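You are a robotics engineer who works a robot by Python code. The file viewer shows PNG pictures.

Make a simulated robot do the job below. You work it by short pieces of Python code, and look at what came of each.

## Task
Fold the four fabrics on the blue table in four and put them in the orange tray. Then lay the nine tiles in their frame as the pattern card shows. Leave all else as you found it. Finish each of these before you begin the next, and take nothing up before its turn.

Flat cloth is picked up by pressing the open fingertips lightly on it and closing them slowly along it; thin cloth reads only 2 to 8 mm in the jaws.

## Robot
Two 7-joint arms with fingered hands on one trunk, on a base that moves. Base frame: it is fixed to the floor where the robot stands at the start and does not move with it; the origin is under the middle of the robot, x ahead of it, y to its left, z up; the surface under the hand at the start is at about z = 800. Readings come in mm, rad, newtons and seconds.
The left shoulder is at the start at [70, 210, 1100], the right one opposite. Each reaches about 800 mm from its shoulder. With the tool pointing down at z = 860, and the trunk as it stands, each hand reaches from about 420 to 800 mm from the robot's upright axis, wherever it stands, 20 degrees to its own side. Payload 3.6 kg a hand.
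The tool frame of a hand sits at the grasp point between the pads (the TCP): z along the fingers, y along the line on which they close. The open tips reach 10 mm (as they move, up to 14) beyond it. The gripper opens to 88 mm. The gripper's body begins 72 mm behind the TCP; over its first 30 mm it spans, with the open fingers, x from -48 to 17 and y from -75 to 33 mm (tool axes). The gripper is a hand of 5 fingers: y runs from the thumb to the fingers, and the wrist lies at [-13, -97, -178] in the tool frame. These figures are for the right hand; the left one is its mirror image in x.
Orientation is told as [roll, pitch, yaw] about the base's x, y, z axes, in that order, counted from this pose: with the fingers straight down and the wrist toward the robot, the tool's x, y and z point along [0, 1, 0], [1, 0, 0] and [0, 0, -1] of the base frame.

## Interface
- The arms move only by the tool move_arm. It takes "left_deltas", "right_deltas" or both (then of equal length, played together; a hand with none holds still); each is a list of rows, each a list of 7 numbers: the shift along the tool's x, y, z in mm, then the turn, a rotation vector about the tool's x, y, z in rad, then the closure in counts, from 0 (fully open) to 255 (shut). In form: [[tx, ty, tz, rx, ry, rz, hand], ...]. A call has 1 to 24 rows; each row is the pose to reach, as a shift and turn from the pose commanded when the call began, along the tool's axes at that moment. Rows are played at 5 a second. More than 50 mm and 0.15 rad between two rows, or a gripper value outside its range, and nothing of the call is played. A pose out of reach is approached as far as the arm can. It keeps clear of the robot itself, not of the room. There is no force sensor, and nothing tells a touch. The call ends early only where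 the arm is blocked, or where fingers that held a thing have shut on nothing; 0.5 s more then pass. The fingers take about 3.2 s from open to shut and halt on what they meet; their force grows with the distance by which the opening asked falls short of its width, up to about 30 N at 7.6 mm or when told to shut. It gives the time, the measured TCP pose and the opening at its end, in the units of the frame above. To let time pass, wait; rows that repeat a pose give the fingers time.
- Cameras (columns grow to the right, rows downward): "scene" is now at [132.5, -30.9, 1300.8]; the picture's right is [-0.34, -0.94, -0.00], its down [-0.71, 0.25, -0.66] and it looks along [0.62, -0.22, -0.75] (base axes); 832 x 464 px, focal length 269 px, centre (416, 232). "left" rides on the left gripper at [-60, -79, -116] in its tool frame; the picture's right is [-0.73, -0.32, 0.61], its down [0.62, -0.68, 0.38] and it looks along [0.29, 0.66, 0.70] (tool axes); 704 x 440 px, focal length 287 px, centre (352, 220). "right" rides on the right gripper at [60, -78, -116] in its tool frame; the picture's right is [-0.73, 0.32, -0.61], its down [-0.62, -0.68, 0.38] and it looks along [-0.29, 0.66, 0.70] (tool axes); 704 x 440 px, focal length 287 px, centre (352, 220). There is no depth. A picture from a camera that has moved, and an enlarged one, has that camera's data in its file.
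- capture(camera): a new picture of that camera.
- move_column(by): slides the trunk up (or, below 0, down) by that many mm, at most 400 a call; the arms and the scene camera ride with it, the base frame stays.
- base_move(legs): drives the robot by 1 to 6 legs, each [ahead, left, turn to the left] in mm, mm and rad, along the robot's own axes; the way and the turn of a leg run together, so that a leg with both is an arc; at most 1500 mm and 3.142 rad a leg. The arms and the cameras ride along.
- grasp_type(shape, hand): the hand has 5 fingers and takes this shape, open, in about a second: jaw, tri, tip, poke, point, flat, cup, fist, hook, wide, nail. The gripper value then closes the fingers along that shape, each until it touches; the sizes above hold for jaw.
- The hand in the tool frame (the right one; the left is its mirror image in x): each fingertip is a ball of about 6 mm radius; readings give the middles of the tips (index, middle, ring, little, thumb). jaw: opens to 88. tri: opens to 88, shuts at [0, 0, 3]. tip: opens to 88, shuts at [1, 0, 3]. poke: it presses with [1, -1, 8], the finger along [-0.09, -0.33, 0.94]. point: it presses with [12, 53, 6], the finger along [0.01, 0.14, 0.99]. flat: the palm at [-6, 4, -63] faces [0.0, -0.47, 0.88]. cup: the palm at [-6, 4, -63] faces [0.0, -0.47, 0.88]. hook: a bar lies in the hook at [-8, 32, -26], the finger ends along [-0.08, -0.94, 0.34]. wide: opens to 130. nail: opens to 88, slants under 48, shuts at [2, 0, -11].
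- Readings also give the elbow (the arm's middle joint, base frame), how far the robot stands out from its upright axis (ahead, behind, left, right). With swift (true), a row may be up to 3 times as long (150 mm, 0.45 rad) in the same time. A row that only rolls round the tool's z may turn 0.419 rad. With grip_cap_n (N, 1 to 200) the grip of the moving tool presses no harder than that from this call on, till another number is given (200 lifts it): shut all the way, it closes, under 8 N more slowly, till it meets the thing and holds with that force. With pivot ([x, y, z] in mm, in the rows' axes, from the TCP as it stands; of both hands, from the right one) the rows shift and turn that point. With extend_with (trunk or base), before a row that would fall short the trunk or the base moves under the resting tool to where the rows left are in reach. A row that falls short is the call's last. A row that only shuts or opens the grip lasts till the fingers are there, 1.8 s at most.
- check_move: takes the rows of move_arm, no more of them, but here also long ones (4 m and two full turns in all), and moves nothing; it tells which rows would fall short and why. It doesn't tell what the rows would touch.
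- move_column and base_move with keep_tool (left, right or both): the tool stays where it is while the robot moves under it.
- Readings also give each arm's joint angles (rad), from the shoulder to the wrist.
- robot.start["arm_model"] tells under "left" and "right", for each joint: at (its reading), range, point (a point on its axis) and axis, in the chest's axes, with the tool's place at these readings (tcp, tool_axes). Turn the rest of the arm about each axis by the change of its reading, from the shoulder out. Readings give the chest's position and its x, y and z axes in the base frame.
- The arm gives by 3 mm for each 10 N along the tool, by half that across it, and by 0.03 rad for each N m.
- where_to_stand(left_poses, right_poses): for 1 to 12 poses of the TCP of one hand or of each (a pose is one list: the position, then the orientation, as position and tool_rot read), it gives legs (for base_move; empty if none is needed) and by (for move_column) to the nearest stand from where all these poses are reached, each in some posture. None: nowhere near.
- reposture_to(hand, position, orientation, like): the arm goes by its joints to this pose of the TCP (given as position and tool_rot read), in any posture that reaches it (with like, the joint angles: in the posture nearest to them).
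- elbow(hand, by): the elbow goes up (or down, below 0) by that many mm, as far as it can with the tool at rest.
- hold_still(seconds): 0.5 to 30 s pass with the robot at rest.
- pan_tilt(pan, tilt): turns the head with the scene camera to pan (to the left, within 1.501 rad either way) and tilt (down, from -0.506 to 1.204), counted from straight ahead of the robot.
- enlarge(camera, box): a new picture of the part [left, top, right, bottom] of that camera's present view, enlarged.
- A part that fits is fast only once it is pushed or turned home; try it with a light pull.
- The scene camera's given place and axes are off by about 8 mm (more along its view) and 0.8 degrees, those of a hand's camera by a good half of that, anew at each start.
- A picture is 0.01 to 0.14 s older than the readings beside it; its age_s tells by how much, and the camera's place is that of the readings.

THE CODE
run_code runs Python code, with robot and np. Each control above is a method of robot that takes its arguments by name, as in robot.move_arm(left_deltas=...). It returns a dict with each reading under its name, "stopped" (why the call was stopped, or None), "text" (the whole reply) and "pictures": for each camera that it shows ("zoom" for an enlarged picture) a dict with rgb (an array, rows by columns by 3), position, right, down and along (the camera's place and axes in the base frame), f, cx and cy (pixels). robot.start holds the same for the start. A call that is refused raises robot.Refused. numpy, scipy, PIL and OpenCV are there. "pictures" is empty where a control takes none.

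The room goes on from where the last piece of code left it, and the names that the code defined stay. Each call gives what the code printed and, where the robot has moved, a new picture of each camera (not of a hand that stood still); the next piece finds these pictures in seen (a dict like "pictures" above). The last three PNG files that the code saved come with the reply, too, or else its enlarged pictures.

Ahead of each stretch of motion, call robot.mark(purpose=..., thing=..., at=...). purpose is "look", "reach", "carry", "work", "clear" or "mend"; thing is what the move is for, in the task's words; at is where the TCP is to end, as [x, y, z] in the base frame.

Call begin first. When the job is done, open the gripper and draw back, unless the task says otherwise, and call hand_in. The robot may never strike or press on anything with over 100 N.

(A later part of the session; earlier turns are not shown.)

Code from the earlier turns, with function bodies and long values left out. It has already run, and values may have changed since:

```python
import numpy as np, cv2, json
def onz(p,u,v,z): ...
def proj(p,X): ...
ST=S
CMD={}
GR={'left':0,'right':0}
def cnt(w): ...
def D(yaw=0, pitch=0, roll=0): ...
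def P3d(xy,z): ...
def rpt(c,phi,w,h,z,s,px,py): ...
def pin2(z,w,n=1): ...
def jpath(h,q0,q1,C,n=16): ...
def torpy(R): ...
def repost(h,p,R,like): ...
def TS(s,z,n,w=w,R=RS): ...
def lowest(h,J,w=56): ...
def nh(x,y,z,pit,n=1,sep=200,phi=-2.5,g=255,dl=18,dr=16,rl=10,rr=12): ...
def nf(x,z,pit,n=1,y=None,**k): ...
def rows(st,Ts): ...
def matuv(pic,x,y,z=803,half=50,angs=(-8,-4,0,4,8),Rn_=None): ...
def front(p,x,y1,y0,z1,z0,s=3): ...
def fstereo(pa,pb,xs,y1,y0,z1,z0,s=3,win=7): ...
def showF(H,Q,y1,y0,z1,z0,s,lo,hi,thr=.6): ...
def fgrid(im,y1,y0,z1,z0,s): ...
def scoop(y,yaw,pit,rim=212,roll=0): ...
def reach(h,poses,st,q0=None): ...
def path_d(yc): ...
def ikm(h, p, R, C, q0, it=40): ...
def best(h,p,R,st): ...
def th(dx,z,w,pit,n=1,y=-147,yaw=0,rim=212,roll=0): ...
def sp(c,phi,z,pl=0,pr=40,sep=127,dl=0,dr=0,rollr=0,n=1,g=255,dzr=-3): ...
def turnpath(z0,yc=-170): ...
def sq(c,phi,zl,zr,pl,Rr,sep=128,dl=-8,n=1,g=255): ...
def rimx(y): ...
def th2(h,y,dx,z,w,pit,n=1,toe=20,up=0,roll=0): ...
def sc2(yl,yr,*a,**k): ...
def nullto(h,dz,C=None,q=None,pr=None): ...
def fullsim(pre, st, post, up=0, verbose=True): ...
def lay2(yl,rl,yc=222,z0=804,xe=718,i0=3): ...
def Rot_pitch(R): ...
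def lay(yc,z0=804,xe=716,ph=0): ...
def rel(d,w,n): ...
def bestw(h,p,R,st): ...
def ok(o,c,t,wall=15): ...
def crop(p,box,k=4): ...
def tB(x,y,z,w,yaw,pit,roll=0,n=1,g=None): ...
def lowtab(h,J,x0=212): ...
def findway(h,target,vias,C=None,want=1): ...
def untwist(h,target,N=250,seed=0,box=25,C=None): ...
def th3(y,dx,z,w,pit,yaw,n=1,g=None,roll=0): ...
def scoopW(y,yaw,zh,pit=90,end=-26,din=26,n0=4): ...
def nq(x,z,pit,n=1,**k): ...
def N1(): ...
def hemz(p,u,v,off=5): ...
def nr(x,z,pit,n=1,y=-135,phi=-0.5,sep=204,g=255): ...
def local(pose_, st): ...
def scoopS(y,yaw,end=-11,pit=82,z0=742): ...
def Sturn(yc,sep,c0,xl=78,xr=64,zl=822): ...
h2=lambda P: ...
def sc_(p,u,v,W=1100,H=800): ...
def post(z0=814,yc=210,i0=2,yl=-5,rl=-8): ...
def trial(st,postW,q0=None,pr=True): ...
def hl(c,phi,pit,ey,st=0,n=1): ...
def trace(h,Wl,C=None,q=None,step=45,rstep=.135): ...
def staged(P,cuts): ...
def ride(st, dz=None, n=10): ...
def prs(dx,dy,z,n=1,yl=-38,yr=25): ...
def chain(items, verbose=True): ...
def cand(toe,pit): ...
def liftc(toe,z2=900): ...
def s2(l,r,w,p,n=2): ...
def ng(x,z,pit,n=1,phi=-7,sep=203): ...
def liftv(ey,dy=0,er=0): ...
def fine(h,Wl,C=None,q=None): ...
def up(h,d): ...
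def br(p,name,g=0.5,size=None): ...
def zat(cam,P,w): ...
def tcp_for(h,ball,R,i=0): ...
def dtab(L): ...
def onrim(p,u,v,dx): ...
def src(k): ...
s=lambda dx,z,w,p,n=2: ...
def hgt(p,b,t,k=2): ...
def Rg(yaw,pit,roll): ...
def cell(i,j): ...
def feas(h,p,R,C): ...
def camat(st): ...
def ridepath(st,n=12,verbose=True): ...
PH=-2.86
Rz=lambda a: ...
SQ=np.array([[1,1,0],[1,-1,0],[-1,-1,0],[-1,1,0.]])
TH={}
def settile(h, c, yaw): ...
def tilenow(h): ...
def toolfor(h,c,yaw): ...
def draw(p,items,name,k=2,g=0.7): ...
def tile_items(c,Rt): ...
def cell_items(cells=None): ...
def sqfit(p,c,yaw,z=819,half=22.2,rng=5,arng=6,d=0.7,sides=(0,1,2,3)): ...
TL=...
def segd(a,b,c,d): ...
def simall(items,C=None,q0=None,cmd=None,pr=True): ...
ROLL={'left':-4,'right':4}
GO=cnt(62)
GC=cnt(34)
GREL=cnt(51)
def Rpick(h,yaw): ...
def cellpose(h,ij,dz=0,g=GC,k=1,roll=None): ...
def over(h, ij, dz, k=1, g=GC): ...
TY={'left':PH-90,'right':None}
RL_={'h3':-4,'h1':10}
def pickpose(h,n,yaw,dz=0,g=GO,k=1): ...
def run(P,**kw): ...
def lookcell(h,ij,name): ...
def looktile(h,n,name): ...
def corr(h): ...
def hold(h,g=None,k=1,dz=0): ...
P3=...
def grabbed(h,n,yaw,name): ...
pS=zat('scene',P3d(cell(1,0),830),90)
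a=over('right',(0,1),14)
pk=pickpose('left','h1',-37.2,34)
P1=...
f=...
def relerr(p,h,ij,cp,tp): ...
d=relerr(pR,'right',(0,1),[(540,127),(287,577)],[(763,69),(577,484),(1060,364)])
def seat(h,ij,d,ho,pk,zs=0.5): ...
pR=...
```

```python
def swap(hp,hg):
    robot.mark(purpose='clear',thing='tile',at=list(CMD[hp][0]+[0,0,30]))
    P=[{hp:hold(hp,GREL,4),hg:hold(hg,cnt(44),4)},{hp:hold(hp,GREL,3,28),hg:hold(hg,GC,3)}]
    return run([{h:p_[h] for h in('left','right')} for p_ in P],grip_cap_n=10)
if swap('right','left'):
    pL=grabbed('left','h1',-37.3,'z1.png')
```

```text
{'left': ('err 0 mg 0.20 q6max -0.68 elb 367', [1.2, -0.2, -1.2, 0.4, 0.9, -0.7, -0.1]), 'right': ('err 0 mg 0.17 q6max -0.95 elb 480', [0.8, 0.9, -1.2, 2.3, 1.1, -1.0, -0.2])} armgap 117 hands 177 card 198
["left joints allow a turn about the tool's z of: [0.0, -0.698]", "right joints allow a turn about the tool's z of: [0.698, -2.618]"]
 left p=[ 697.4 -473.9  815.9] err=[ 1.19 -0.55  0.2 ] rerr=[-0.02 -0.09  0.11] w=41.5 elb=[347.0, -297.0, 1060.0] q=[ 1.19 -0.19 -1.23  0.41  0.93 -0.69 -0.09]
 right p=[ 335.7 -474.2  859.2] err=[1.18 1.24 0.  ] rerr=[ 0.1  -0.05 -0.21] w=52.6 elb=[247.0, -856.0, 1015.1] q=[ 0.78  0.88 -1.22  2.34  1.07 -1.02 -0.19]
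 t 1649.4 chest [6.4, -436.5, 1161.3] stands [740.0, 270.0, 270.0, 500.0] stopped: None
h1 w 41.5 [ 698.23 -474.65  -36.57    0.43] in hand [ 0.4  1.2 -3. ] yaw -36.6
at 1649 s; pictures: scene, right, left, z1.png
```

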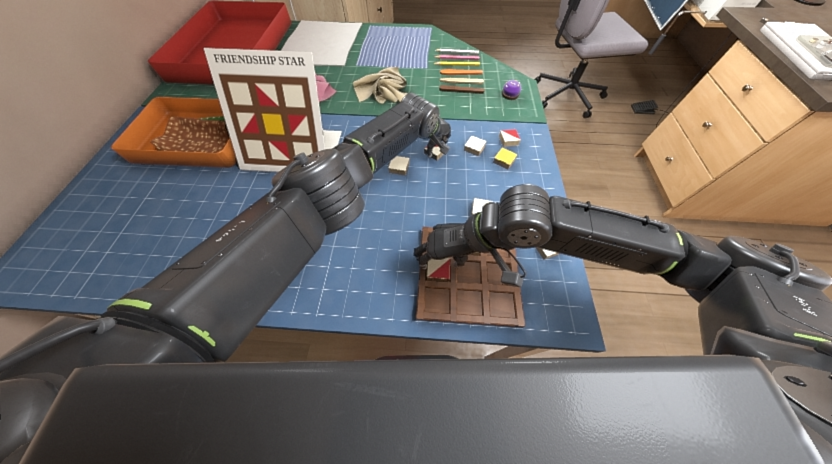

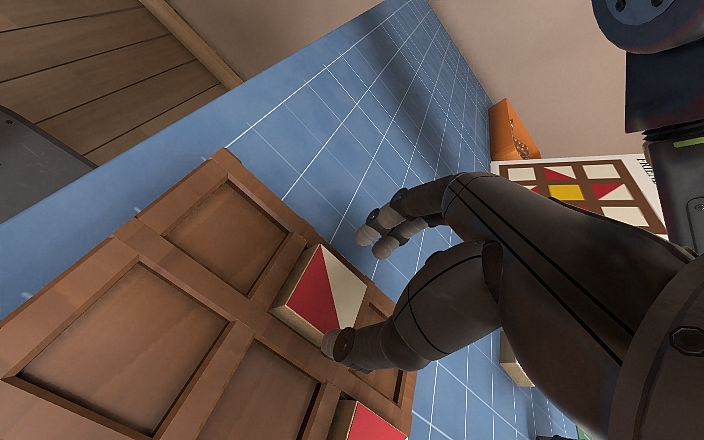

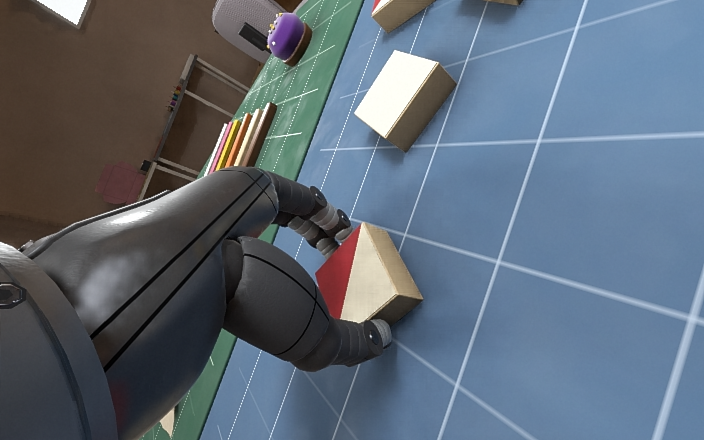

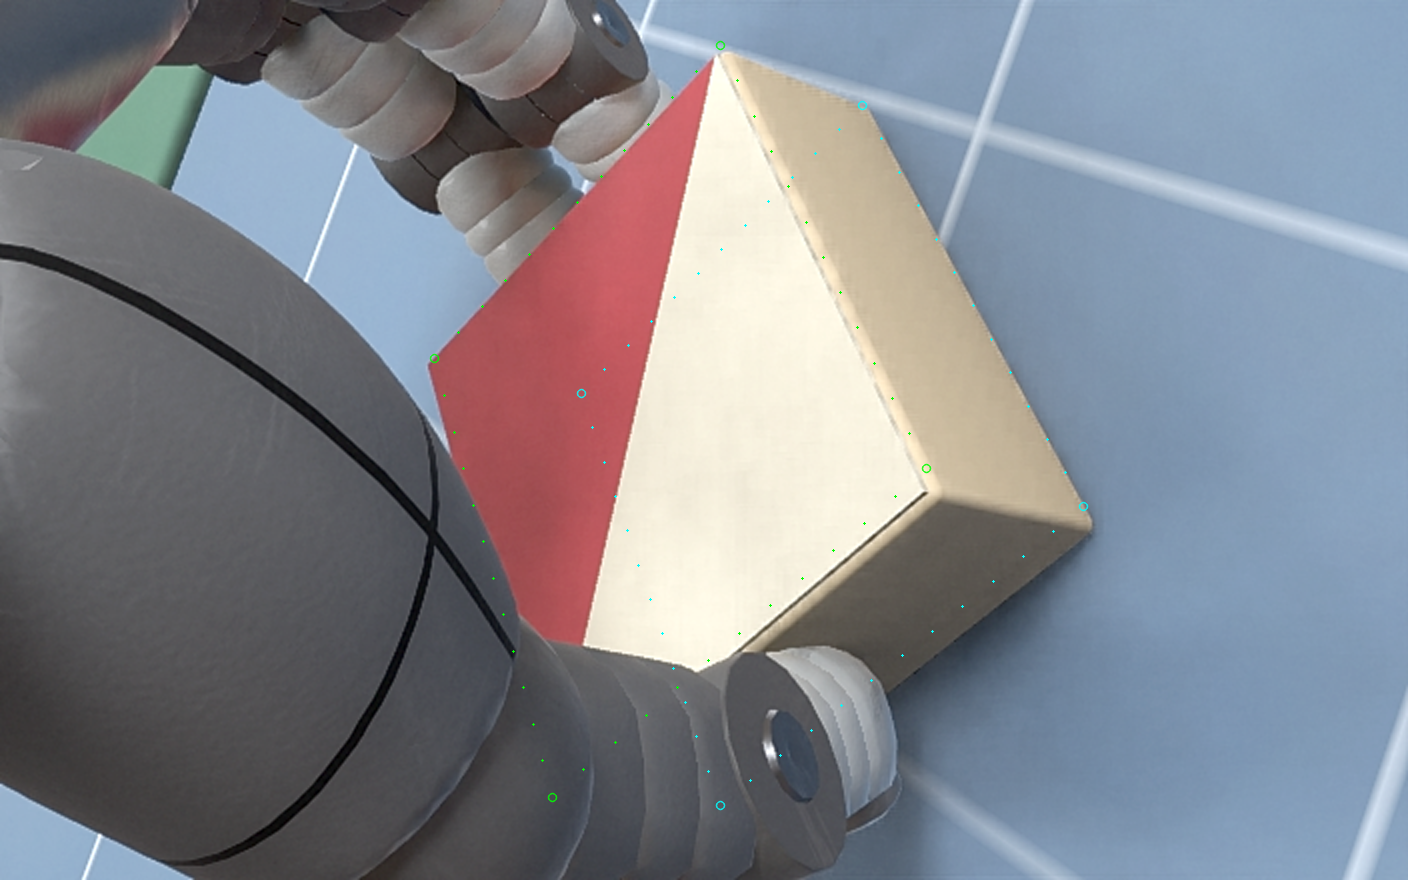

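```python
def clickfit(h,p,pix):
    c_,Rt=tilenow(h);TM=tile_items(c_,Rt)[0][0];A=[];B=[]
    for u,v in pix:
        i=np.linalg.norm(proj(p,TM)*2-[u,v],axis=1).argmin();A.append((22.5*SQ[i])[:2]);B.append(onz(p,u/2,v/2,TM[i,2])[:2])
    A=np.array(A);B=np.array(B);a0=A-A.mean(0);b0=B-B.mean(0);an=np.arctan2((a0[:,0]*b0[:,1]-a0[:,1]*b0[:,0]).sum(),(a0*b0).sum())
    R2=Rz(np.degrees(an))[:2,:2];c2=B.mean(0)-R2@A.mean(0);print('centre',c2.round(1),'was',c_.round(1),'yaw',np.degrees(an).round(1),'res',(A@R2.T+c2-B).round(1).tolist())
    settile(h,[*c2,c_[2]],np.degrees(an))
clickfit('left',pL,[(715,57),(927,491),(428,366)])
a=over('left',(-1,0),14);pk=pickpose('right','y',-34.3,34)
P1=[{'left':(CMD['left'][0]+[-3,2,30],CMD['left'][1],GC),'right':([370,-570,885],D(70,4,0),GO)},
    {'left':([590,-440,882],D(-52,3,10),GC),'right':([470,-660,890],D(28,6,4),GO)},
    {'left':([430,-455,882],D(-76,2,10),GC),'right':([600,-675,880],D(-14,4,4),GO)},
    {'left':(a[0]+[22,12,26],a[1],GC),'right':(np.array(pk[0])+[-10,0,10],pk[1],GO)},
    {'left':a[:3]+(3,),'right':pk[:3]+(3,)}]
robot.mark(purpose='carry',thing='half-red tile, near middle cell',at=list(a[0]))
if run(P1):
    pL=lookcell('left',(-1,0),'z1.png');f=looktile('right','y','z2.png')
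```

```text
centre [ 698.3 -473.5] was [ 698.2 -474.7  819. ] yaw -37.0 res [[-0.2, 0.0], [0.7, -0.0], [-0.5, 0.0]]
{'left': ('err 0 mg 0.23 q6max -0.71 elb 373', [0.9, 0.3, -1.6, 2.2, 0.7, -1.1, 0.2]), 'right': ('err 0 mg 0.03 q6max -0.72 elb 469', [1.0, 0.6, -1.1, 1.3, 0.4, -1.3, 1.3])} armgap 133 hands 118 card 199
["left joints allow a turn about the tool's z of: [2.269, -0.524]", "right joints allow a turn about the tool's z of: [1.047, -1.92]"]
 left p=[ 268.8 -531.8  844. ] err=[ 0.56  1.19 -0.2 ] rerr=[ 0.02  0.06 -0.1 ] w=41.0 elb=[320.0, -143.0, 1007.0] q=[ 1.04  0.33 -1.69  2.25  0.65 -1.05  0.28]
 right p=[ 668.4 -662.1  850.2] err=[ 1.    1.13 -0.1 ] rerr=[0.1  0.12 0.2 ] w=64.0 elb=[322.0, -784.0, 1032.0] q=[ 1.02  0.59 -1.1   1.33  0.46 -1.34  1.36]
 t 1655.0 chest [6.3, -436.1, 1161.3] stands [700.0, 270.0, 350.0, 440.0] stopped: None
tile [ 269.6 -532.3  847.1] cell [ 269.1 -533.5]
y [ 667.4 -663.2  -34.3] -> [ 668.43 -662.06  -33.92    0.86]
at 1655 s; pictures: scene, right, left, z1.png, z2.png
```

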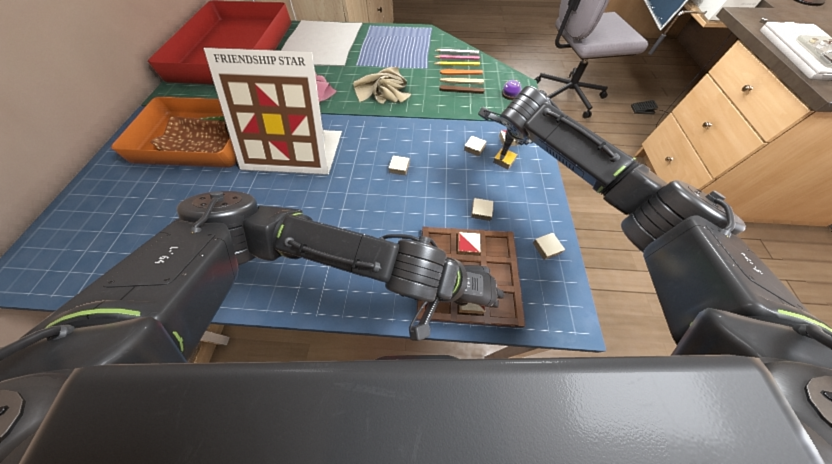

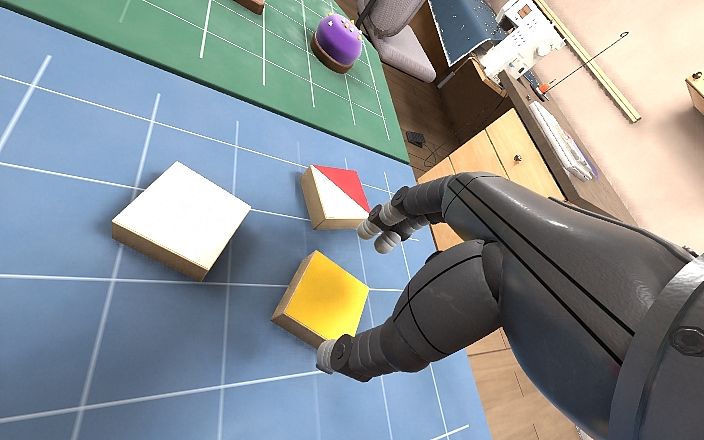

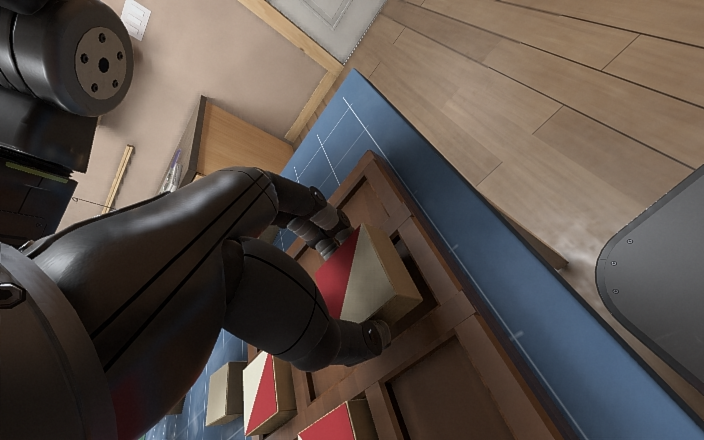

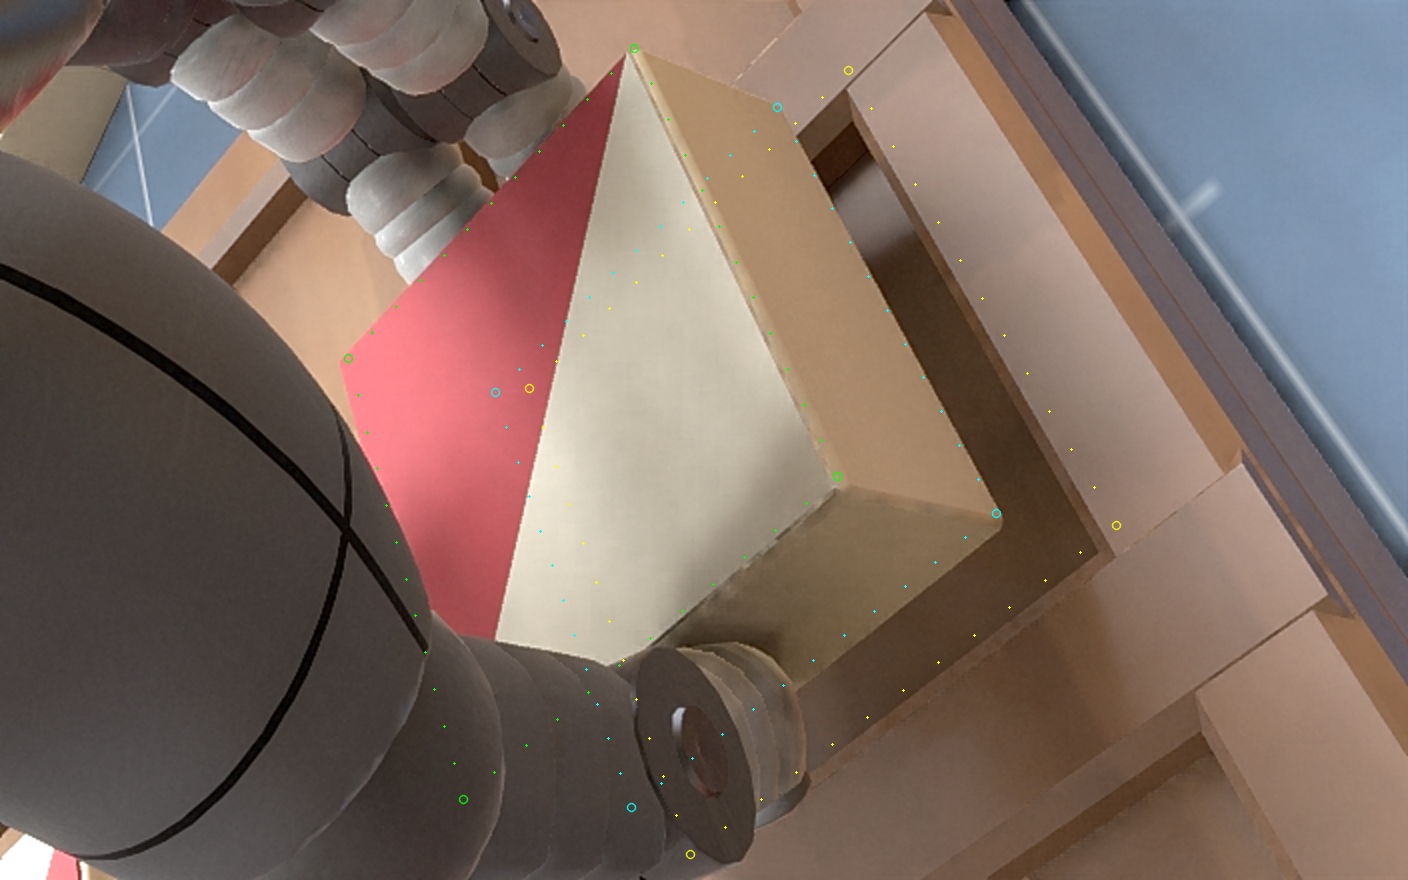

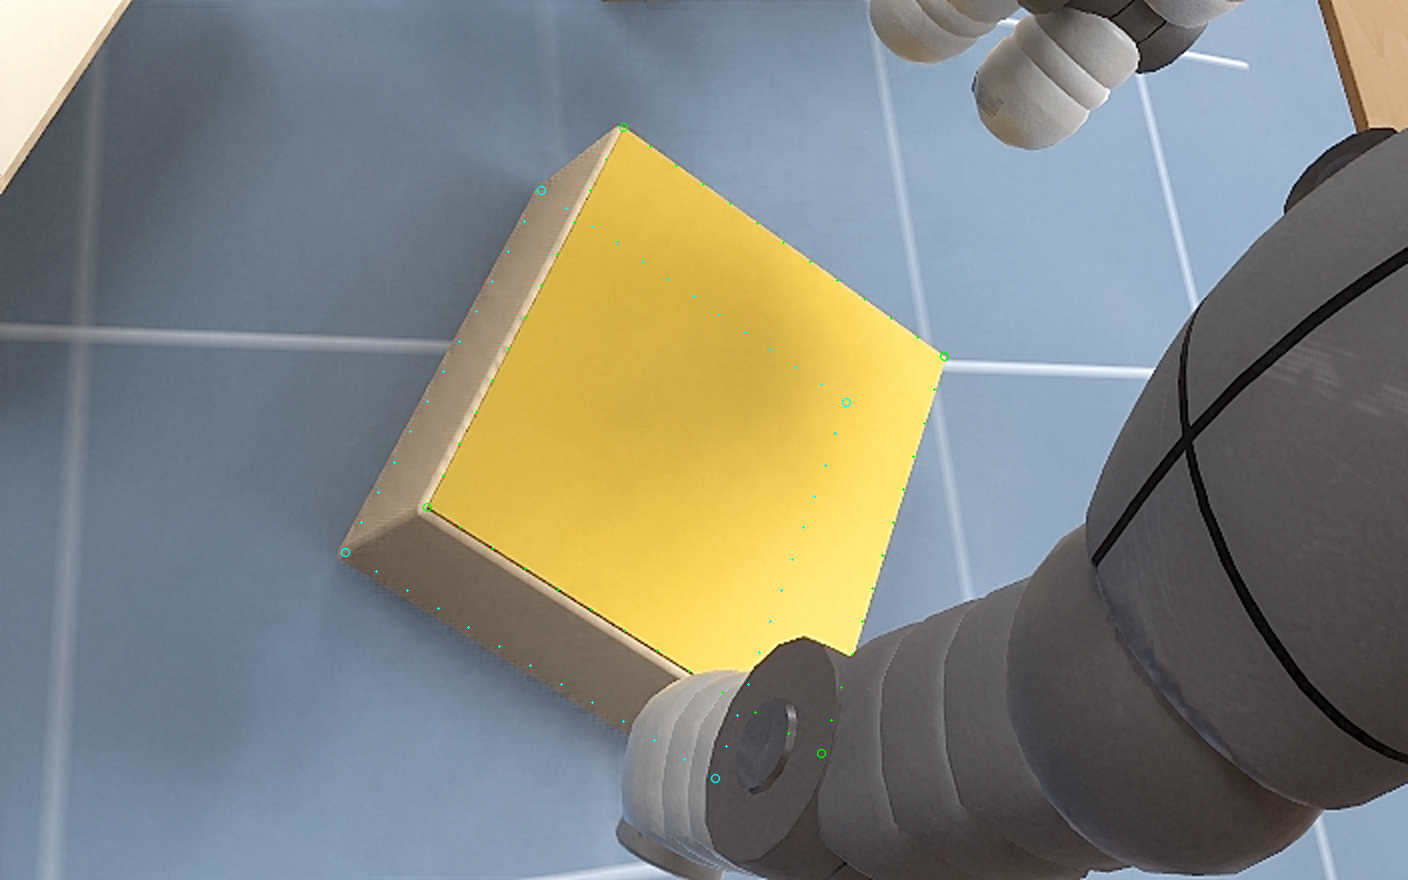

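```python
d=relerr(pL,'left',(-1,0),[(848,90),(1114,557)],[(627,54),(839,485),(340,366)]);print(d)
TL['y']=tuple(f[:3])
if seat('left',(-1,0),d,'right',pickpose('right','y',-34.0)): pL=lookcell('left',(-1,0),'z1.png')
```

```text
cell off [[1.2, 1.7], [1.6, 1.8]] tile off [[1.0, -0.2], [0.2, 0.6], [1.4, -0.1]]
[0.53 1.68 0.  ]
{'left': ('err 0 mg 0.28 q6max -1.02 elb 428', [1.0, 0.3, -1.7, 2.2, 0.6, -1.0, 0.3]), 'right': ('err 0 mg 0.11 q6max -1.26 elb 463', [1.0, 0.6, -1.1, 1.3, 0.4, -1.3, 1.4])} armgap 183 hands 231 card 366
["left joints allow a turn about the tool's z of: [2.269, -0.524]", "right joints allow a turn about the tool's z of: [1.047, -1.92]"]
 left p=[ 269.  -532.2  830.8] err=[0.8  0.31 0.1 ] rerr=[ 0.02  0.06 -0.1 ] w=41.0 elb=[316.0, -142.0, 1000.0] q=[ 1.01  0.33 -1.7   2.22  0.62 -1.02  0.27]
 right p=[ 668.2 -663.1  816.5] err=[0.77 0.09 0.1 ] rerr=[ 0.22  0.13 -0.01] w=57.6 elb=[318.0, -778.0, 1019.0] q=[ 0.98  0.57 -1.11  1.27  0.43 -1.26  1.37]
 t 1656.4 chest [6.3, -436.1, 1161.3] stands [700.0, 270.0, 350.0, 430.0] stopped: None
tile [ 269.8 -532.7  833.9] cell [ 269.1 -533.5]
at 1656 s; pictures: scene, right, left, z1.png
```

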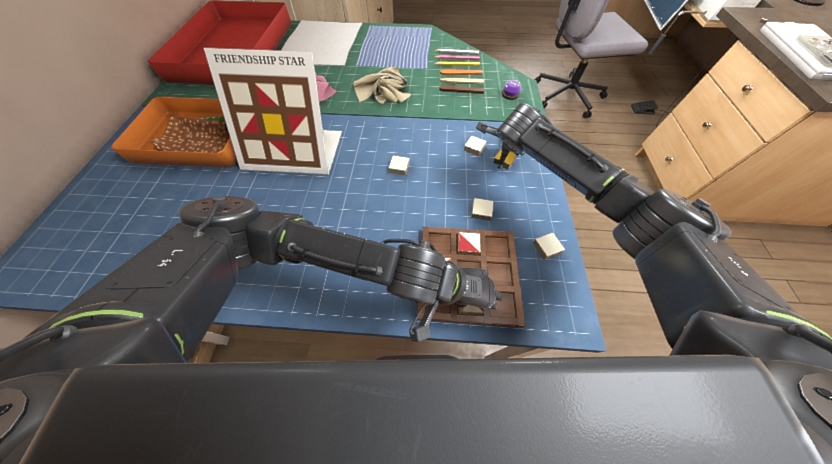

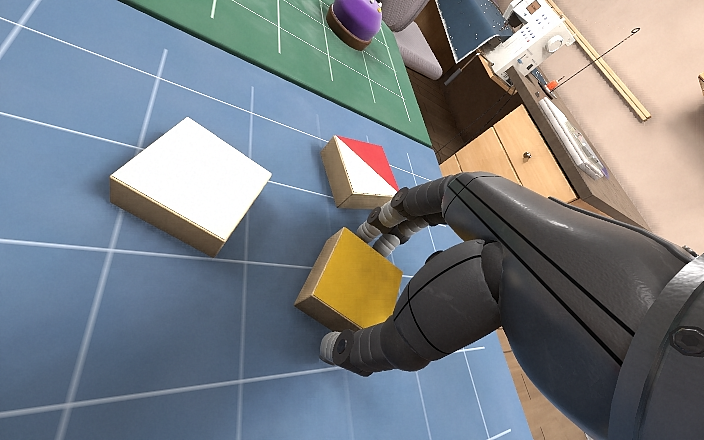

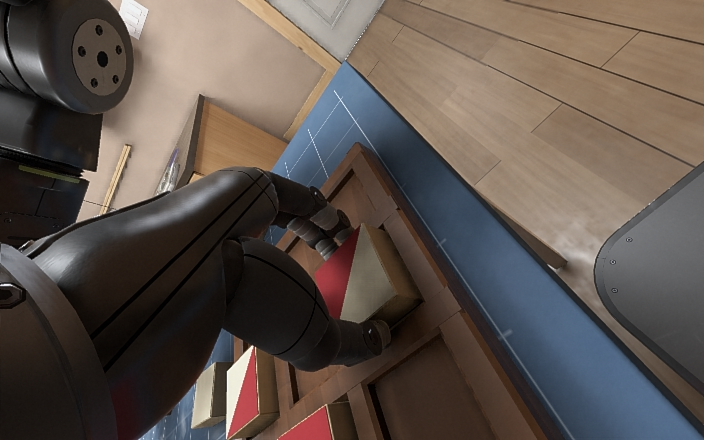

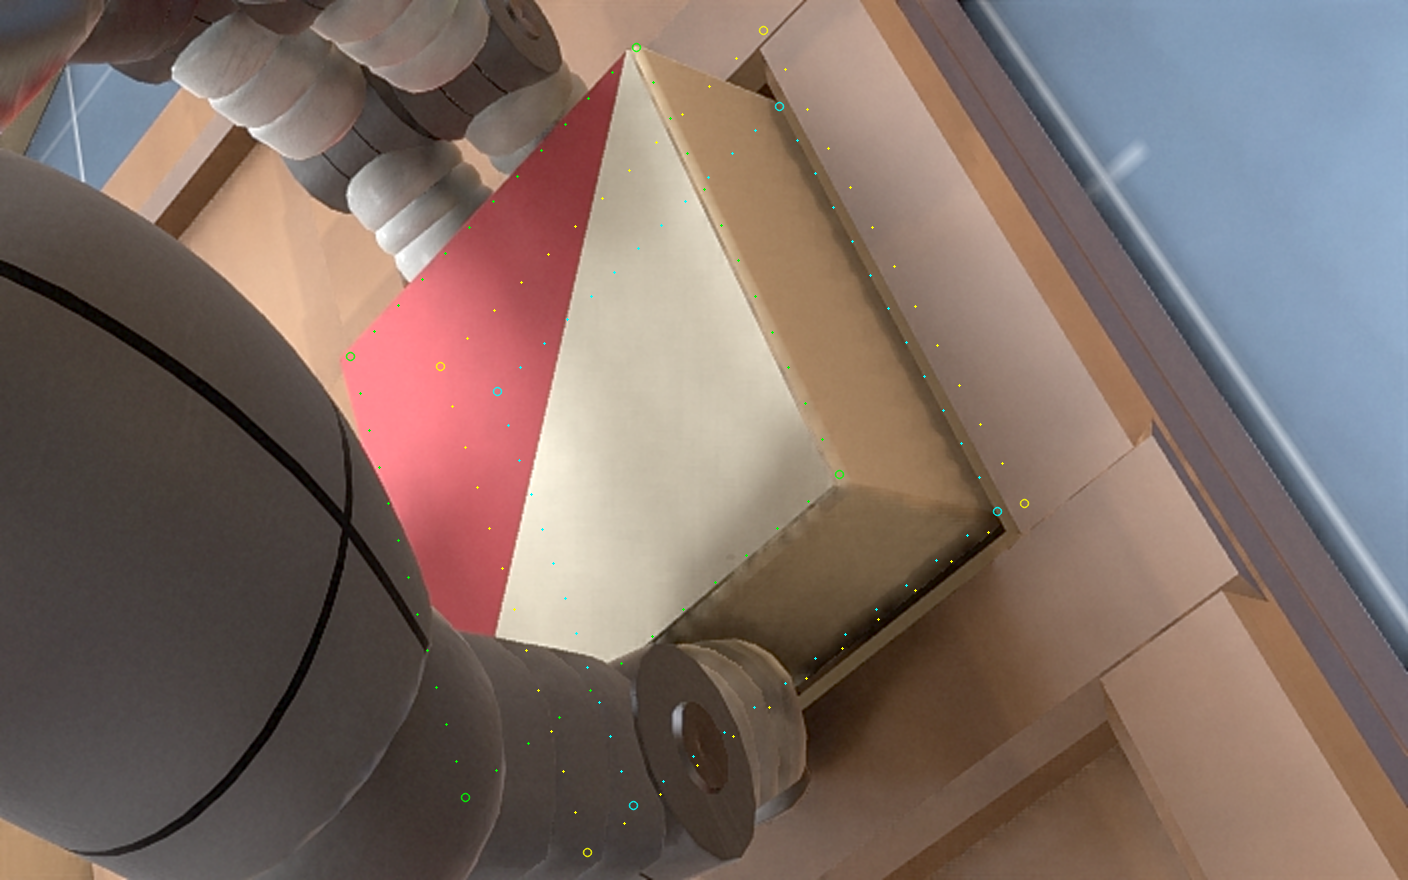

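```python
swap('left','right')
pR=grabbed('right','y',-34,'z1.png')
print(ST['left_position'] if 'left_position' in ST else list(ST.keys()))
```

```text
{'left': ('err 0 mg 0.25 q6max -1.02 elb 428', [1.1, 0.3, -1.7, 2.3, 0.7, -1.1, 0.3]), 'right': ('err 0 mg 0.16 q6max -1.26 elb 463', [1.0, 0.6, -1.1, 1.3, 0.4, -1.3, 1.4])} armgap 169 hands 224 card 366
["left joints allow a turn about the tool's z of: [2.443, -0.524]", "right joints allow a turn about the tool's z of: [1.047, -1.92]"]
 left p=[ 268.8 -531.3  858.4] err=[ 0.6   1.21 -0.3 ] rerr=[ 0.02  0.06 -0.1 ] w=51.4 elb=[324.0, -144.0, 1013.0] q=[ 1.06  0.33 -1.66  2.27  0.68 -1.08  0.29]
 right p=[ 668.2 -663.   816.5] err=[0.77 0.19 0.1 ] rerr=[ 0.22  0.13 -0.01] w=41.5 elb=[318.0, -778.0, 1019.0] q=[ 0.98  0.57 -1.11  1.27  0.43 -1.26  1.37]
 t 1659.2 chest [6.3, -436.1, 1161.2] stands [700.0, 270.0, 340.0, 430.0] stopped: None
y w 41.5 [ 669.23 -662.55  -33.82    0.77] in hand [ 1.1  0.7 -2.4] yaw -33.8
[268.8, -531.3, 858.4]
at 1659 s; pictures: scene, right, left, z1.png
```

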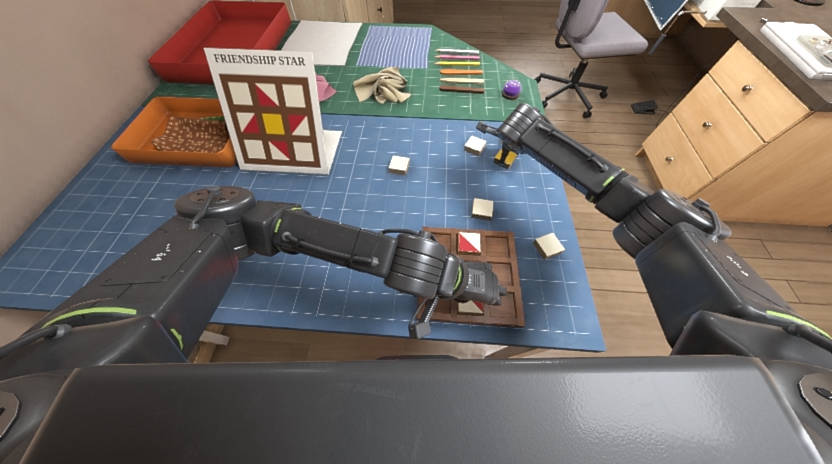

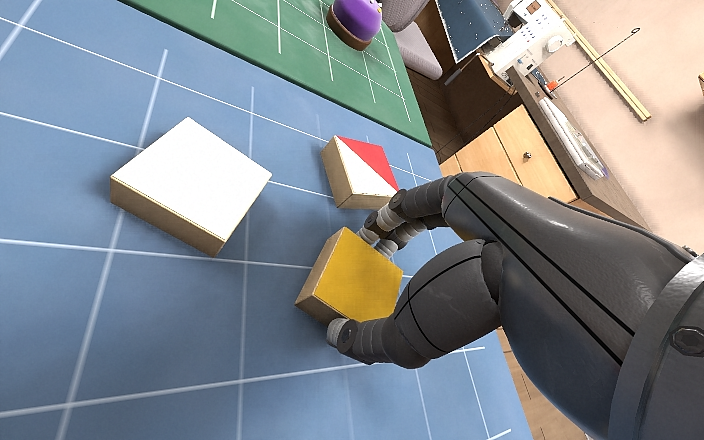

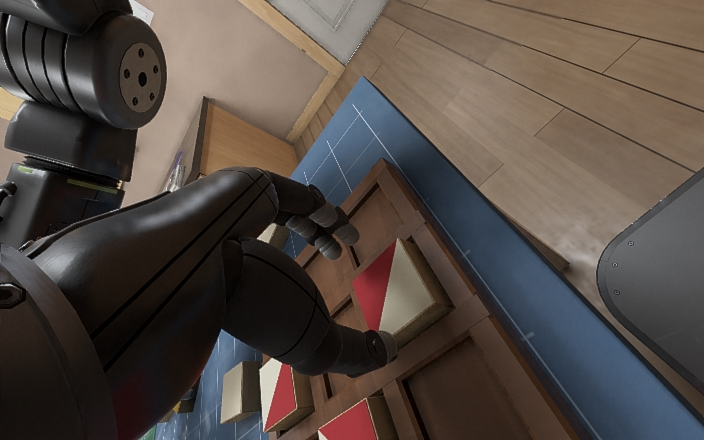

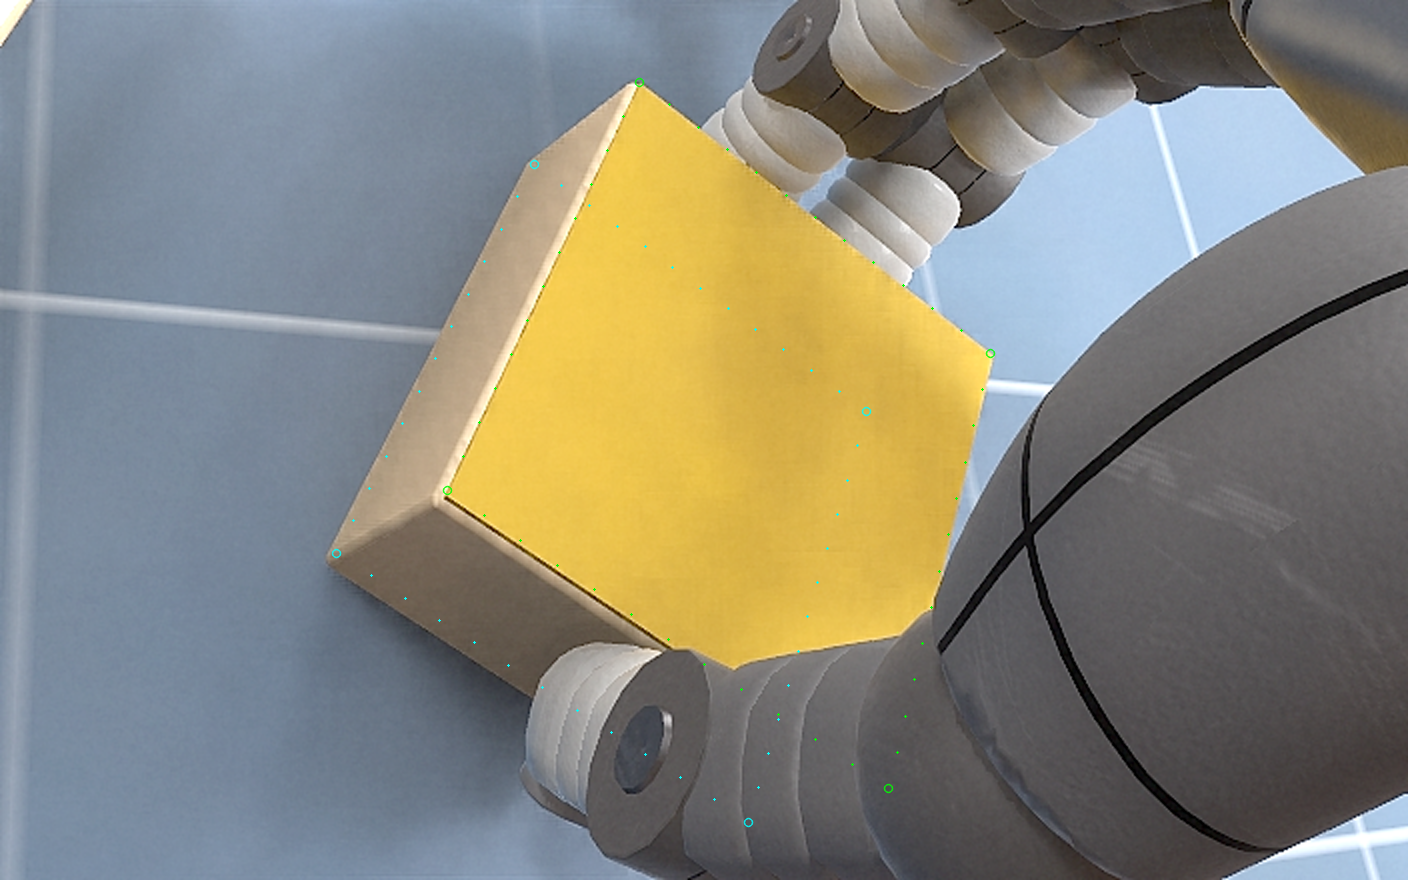

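```python
print(ROLL,RL_,GREL)
def ang(R):
    from scipy.spatial.transform import Rotation as Ro
    return R.round(2).tolist()
for s in P1:
    print({h:(np.round(s[h][0],0).tolist(),s[h][2:]) for h in s})
a=over('right',(0,0),14);pk=pickpose('left','c1',-10.7,34)
print(a[0],pk[0])
print(CMD['left'][1].round(2),CMD['right'][1].round(2),a[1].round(2))
```

```text
{'left': -4, 'right': 4} {'h3': -4, 'h1': 10} 107
{'left': ([693.0, -471.0, 846.0], (156,)), 'right': ([370, -570, 885], (75,))}
{'left': ([590, -440, 882], (156,)), 'right': ([470, -660, 890], (75,))}
{'left': ([430, -455, 882], (156,)), 'right': ([600, -675, 880], (75,))}
{'left': ([290.0, -521.0, 870.0], (156,)), 'right': ([657.0, -663.0, 860.0], (75,))}
{'left': ([268.0, -533.0, 844.0], (156, 3)), 'right': ([667.0, -663.0, 850.0], (75, 3))}
[ 333.92 -537.35  844.8 ] [np.float64(637.2769326747566), np.float64(-374.9924880897594), 850.3]
[[ 0.98 -0.06  0.17]
 [-0.05 -1.   -0.04]
 [ 0.17  0.03 -0.98]] [[ 0.56  0.83  0.07]
 [ 0.83 -0.56  0.04]
 [ 0.07  0.03 -1.  ]] [[-1.    0.05 -0.07]
 [ 0.05  1.    0.03]
 [ 0.07  0.03 -1.  ]]
at 1659 s; pictures: none, as the robot has not moved
```

```python
P1=[{'left':([290,-505,882],D(-86,2,7),GO),'right':([664,-664,846],D(-31,2,4),GC)},
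    {'left':([390,-420,888],D(-62,2,2),GO),'right':([590,-675,882],D(2,2,4),GC)},
    {'left':([520,-375,885],D(-36,2,-2),GO),'right':([465,-650,885],D(45,2,4),GC)},
    {'left':([622,-373,864],D(-14,2,-4),GO),'right':(a[0]+[18,-18,26],D(81,2,4),GC)},
    {'left':pk[:3]+(3,),'right':a[:3]+(3,)}]
robot.mark(purpose='carry',thing='yellow tile',at=list(a[0]))
r=run(P1)
if r is not None:
    p=lookcell('right',(0,0),'z1.png');f=looktile('left','c1','z2.png')
```

```text
{'left': ('err 0 mg 0.20 q6max -1.01 elb 442', [1.1, 0.4, -1.3, 1.3, 0.7, -1.0, 0.8]), 'right': ('err 0 mg 0.12 q6max -0.77 elb 467', [0.8, 1.1, -1.3, 2.3, 1.4, -0.9, -0.5])} armgap 176 hands 162 card 133
["left joints allow a turn about the tool's z of: [1.396, -1.396]", "right joints allow a turn about the tool's z of: [0.873, -3.316]"]
 left p=[ 638.7 -374.9  849.9] err=[ 1.42  0.09 -0.4 ] rerr=[ 0.11 -0.01  0.01] w=62.3 elb=[333.0, -124.0, 1043.0] q=[ 1.13  0.39 -1.32  1.34  0.72 -1.    0.84]
 right p=[ 334.1 -536.9  845.5] err=[0.18 0.45 0.7 ] rerr=[-0.    0.06  0.01] w=41.3 elb=[217.0, -898.0, 1055.0] q=[ 0.83  1.09 -1.28  2.27  1.42 -0.89 -0.45]
 t 1663.9 chest [6.4, -436.1, 1161.3] stands [700.0, 270.0, 370.0, 540.0] stopped: None
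tile [ 333.2 -536.2  848. ] cell [ 333.  -536.7]
c1 [ 637.3 -375.   -10.7] -> [ 636.93 -375.67  -10.53    0.73]
at 1664 s; pictures: scene, right, left, z1.png, z2.png
```

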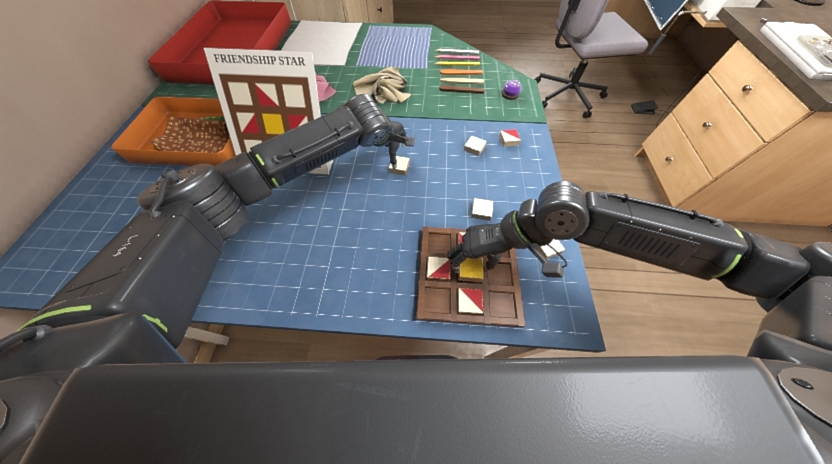

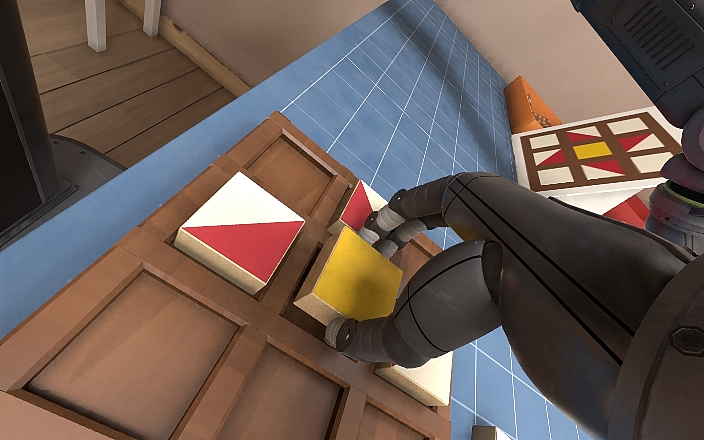

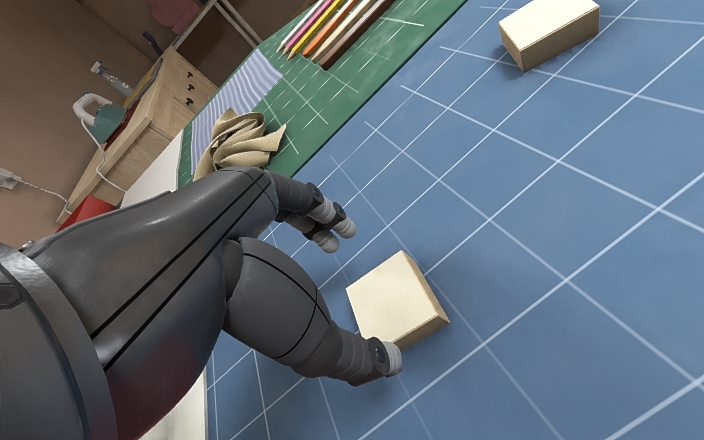

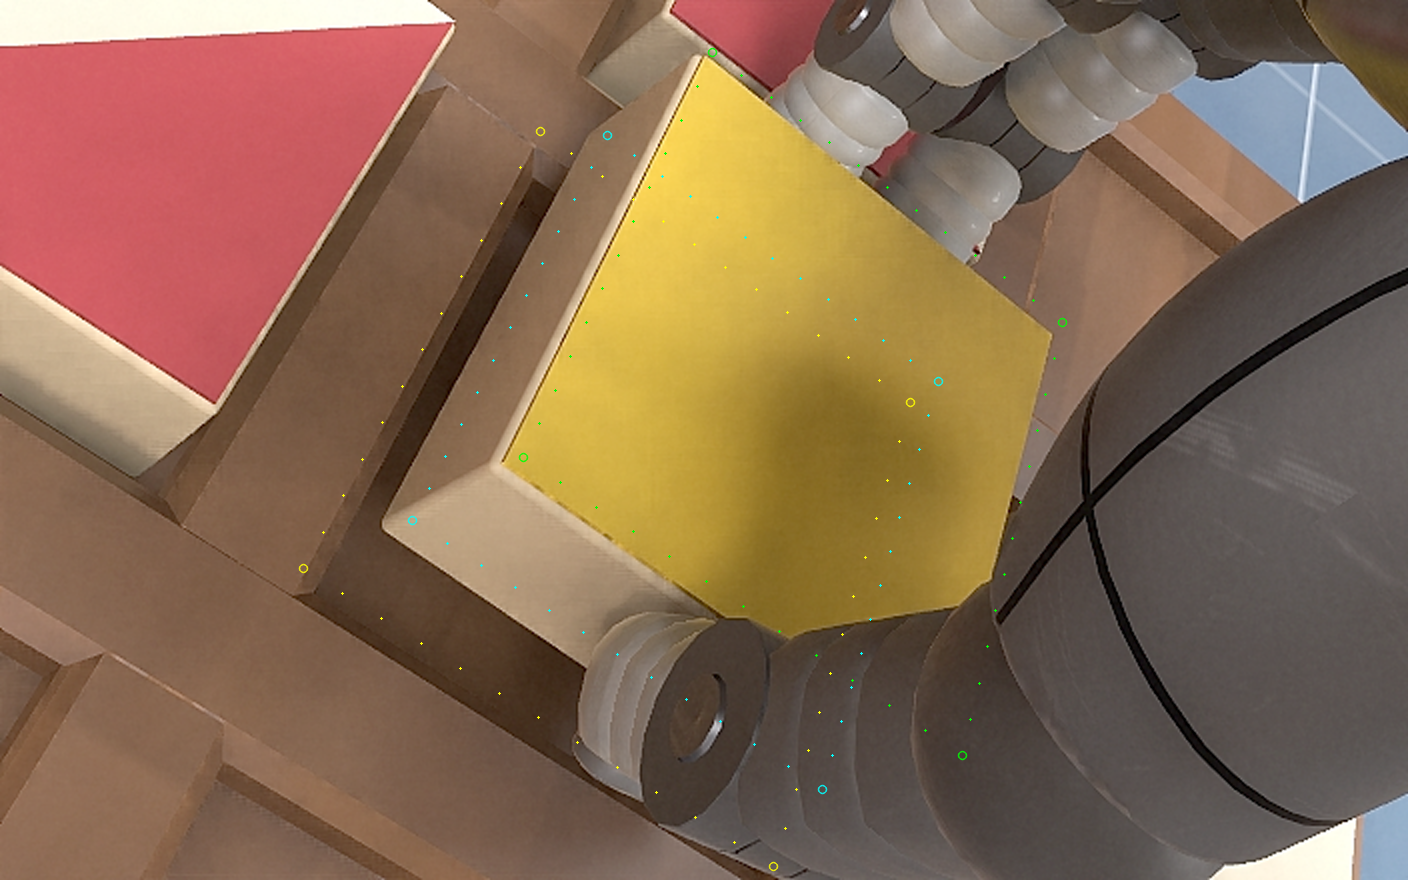

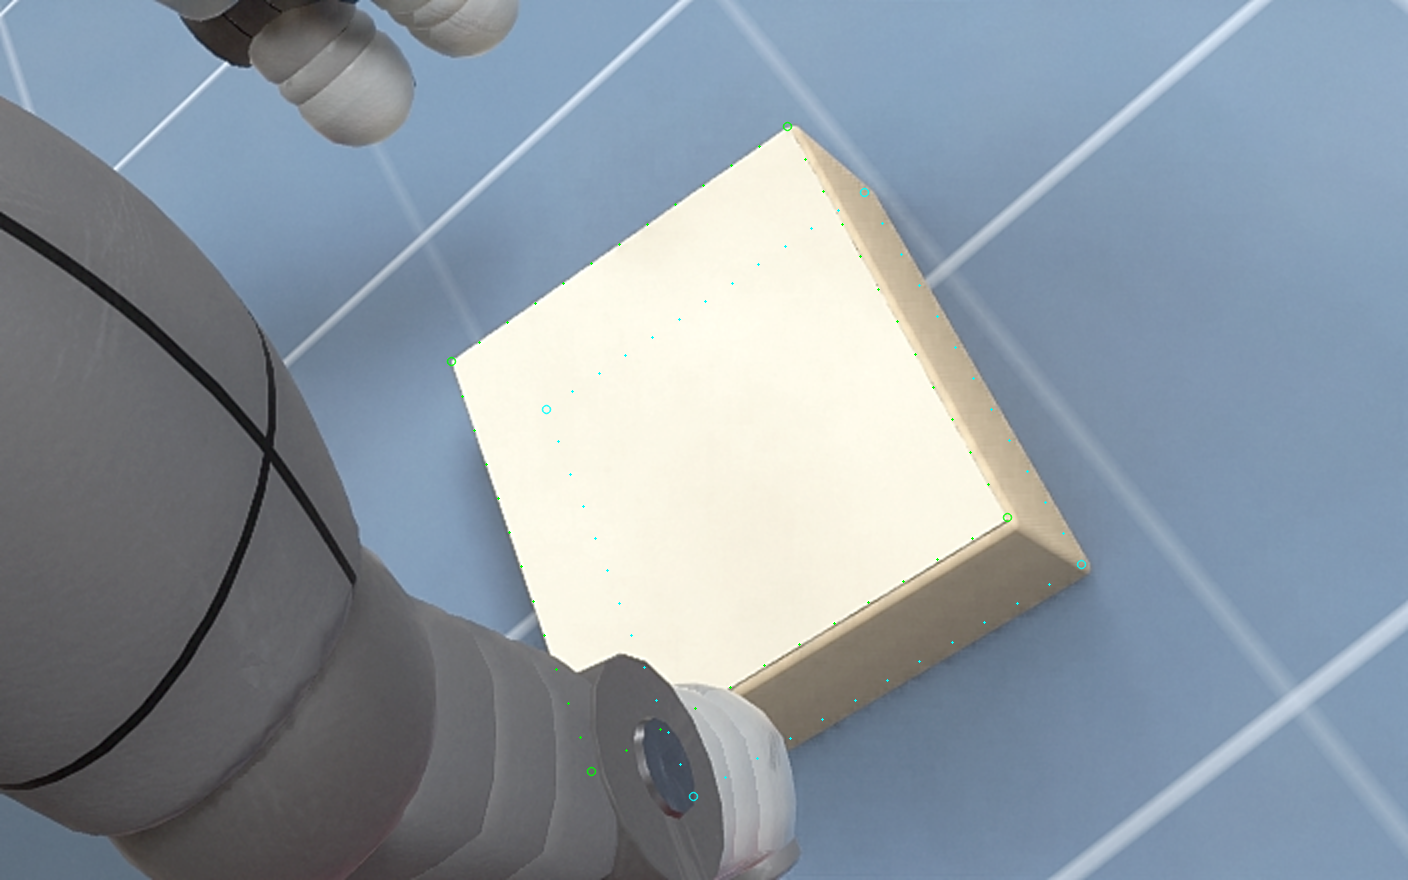

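```python
d=relerr(p,'right',(0,0),[(533,148),(300,594)],[(702,55),(501,463),(1051,335)]);print(d)
print(cell_items([(0,0)])[0][0][:4] if hasattr(cell_items([(0,0)])[0][0],'shape') else None)
```

```text
cell off [[0.1, -2.4], [0.7, -2.0]] tile off [[-0.8, -1.0], [-1.4, -1.4], [-1.0, -2.2]]
[ 1.52 -0.67  0.  ]
[[ 360.42 -511.89  819.  ]
 [ 357.81 -564.12  819.  ]
 [ 305.58 -561.51  819.  ]
 [ 308.19 -509.28  819.  ]]
at 1664 s; pictures: none, as the robot has not moved
```

```python
TL['c1']=tuple(f[:3])
seat('right',(0,0),d,'left',pickpose('left','c1',-10.6))
p=lookcell('right',(0,0),'z1.png')
```

```text
{'right': ('err 0 mg 0.26 q6max -0.87 elb 506', [0.8, 1.1, -1.3, 2.2, 1.4, -0.9, -0.5]), 'left': ('err 0 mg 0.43 q6max -0.94 elb 445', [1.1, 0.4, -1.3, 1.3, 0.7, -0.9, 0.9])} armgap 216 hands 172 card 131
["left joints allow a turn about the tool's z of: [1.222, -1.396]", "right joints allow a turn about the tool's z of: [1.047, -3.316]"]
 right p=[ 336.  -538.2  831.4] err=[0.75 0.28 0.1 ] rerr=[-0.12  0.06  0.  ] w=41.3 elb=[216.0, -896.0, 1050.0] q=[ 0.81  1.08 -1.29  2.24  1.41 -0.87 -0.48]
 left p=[ 637.  -375.8  816.6] err=[ 1.5  -0.04 -0.1 ] rerr=[ 0.   -0.01  0.11] w=54.3 elb=[328.0, -131.0, 1027.0] q=[ 1.08  0.36 -1.33  1.29  0.67 -0.94  0.85]
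 t 1665.4 chest [6.1, -436.1, 1161.3] stands [700.0, 270.0, 370.0, 540.0] stopped: None
tile [ 335.1 -537.6  833.9] cell [ 333.  -536.7]
at 1665 s; pictures: scene, right, left, z1.png
```

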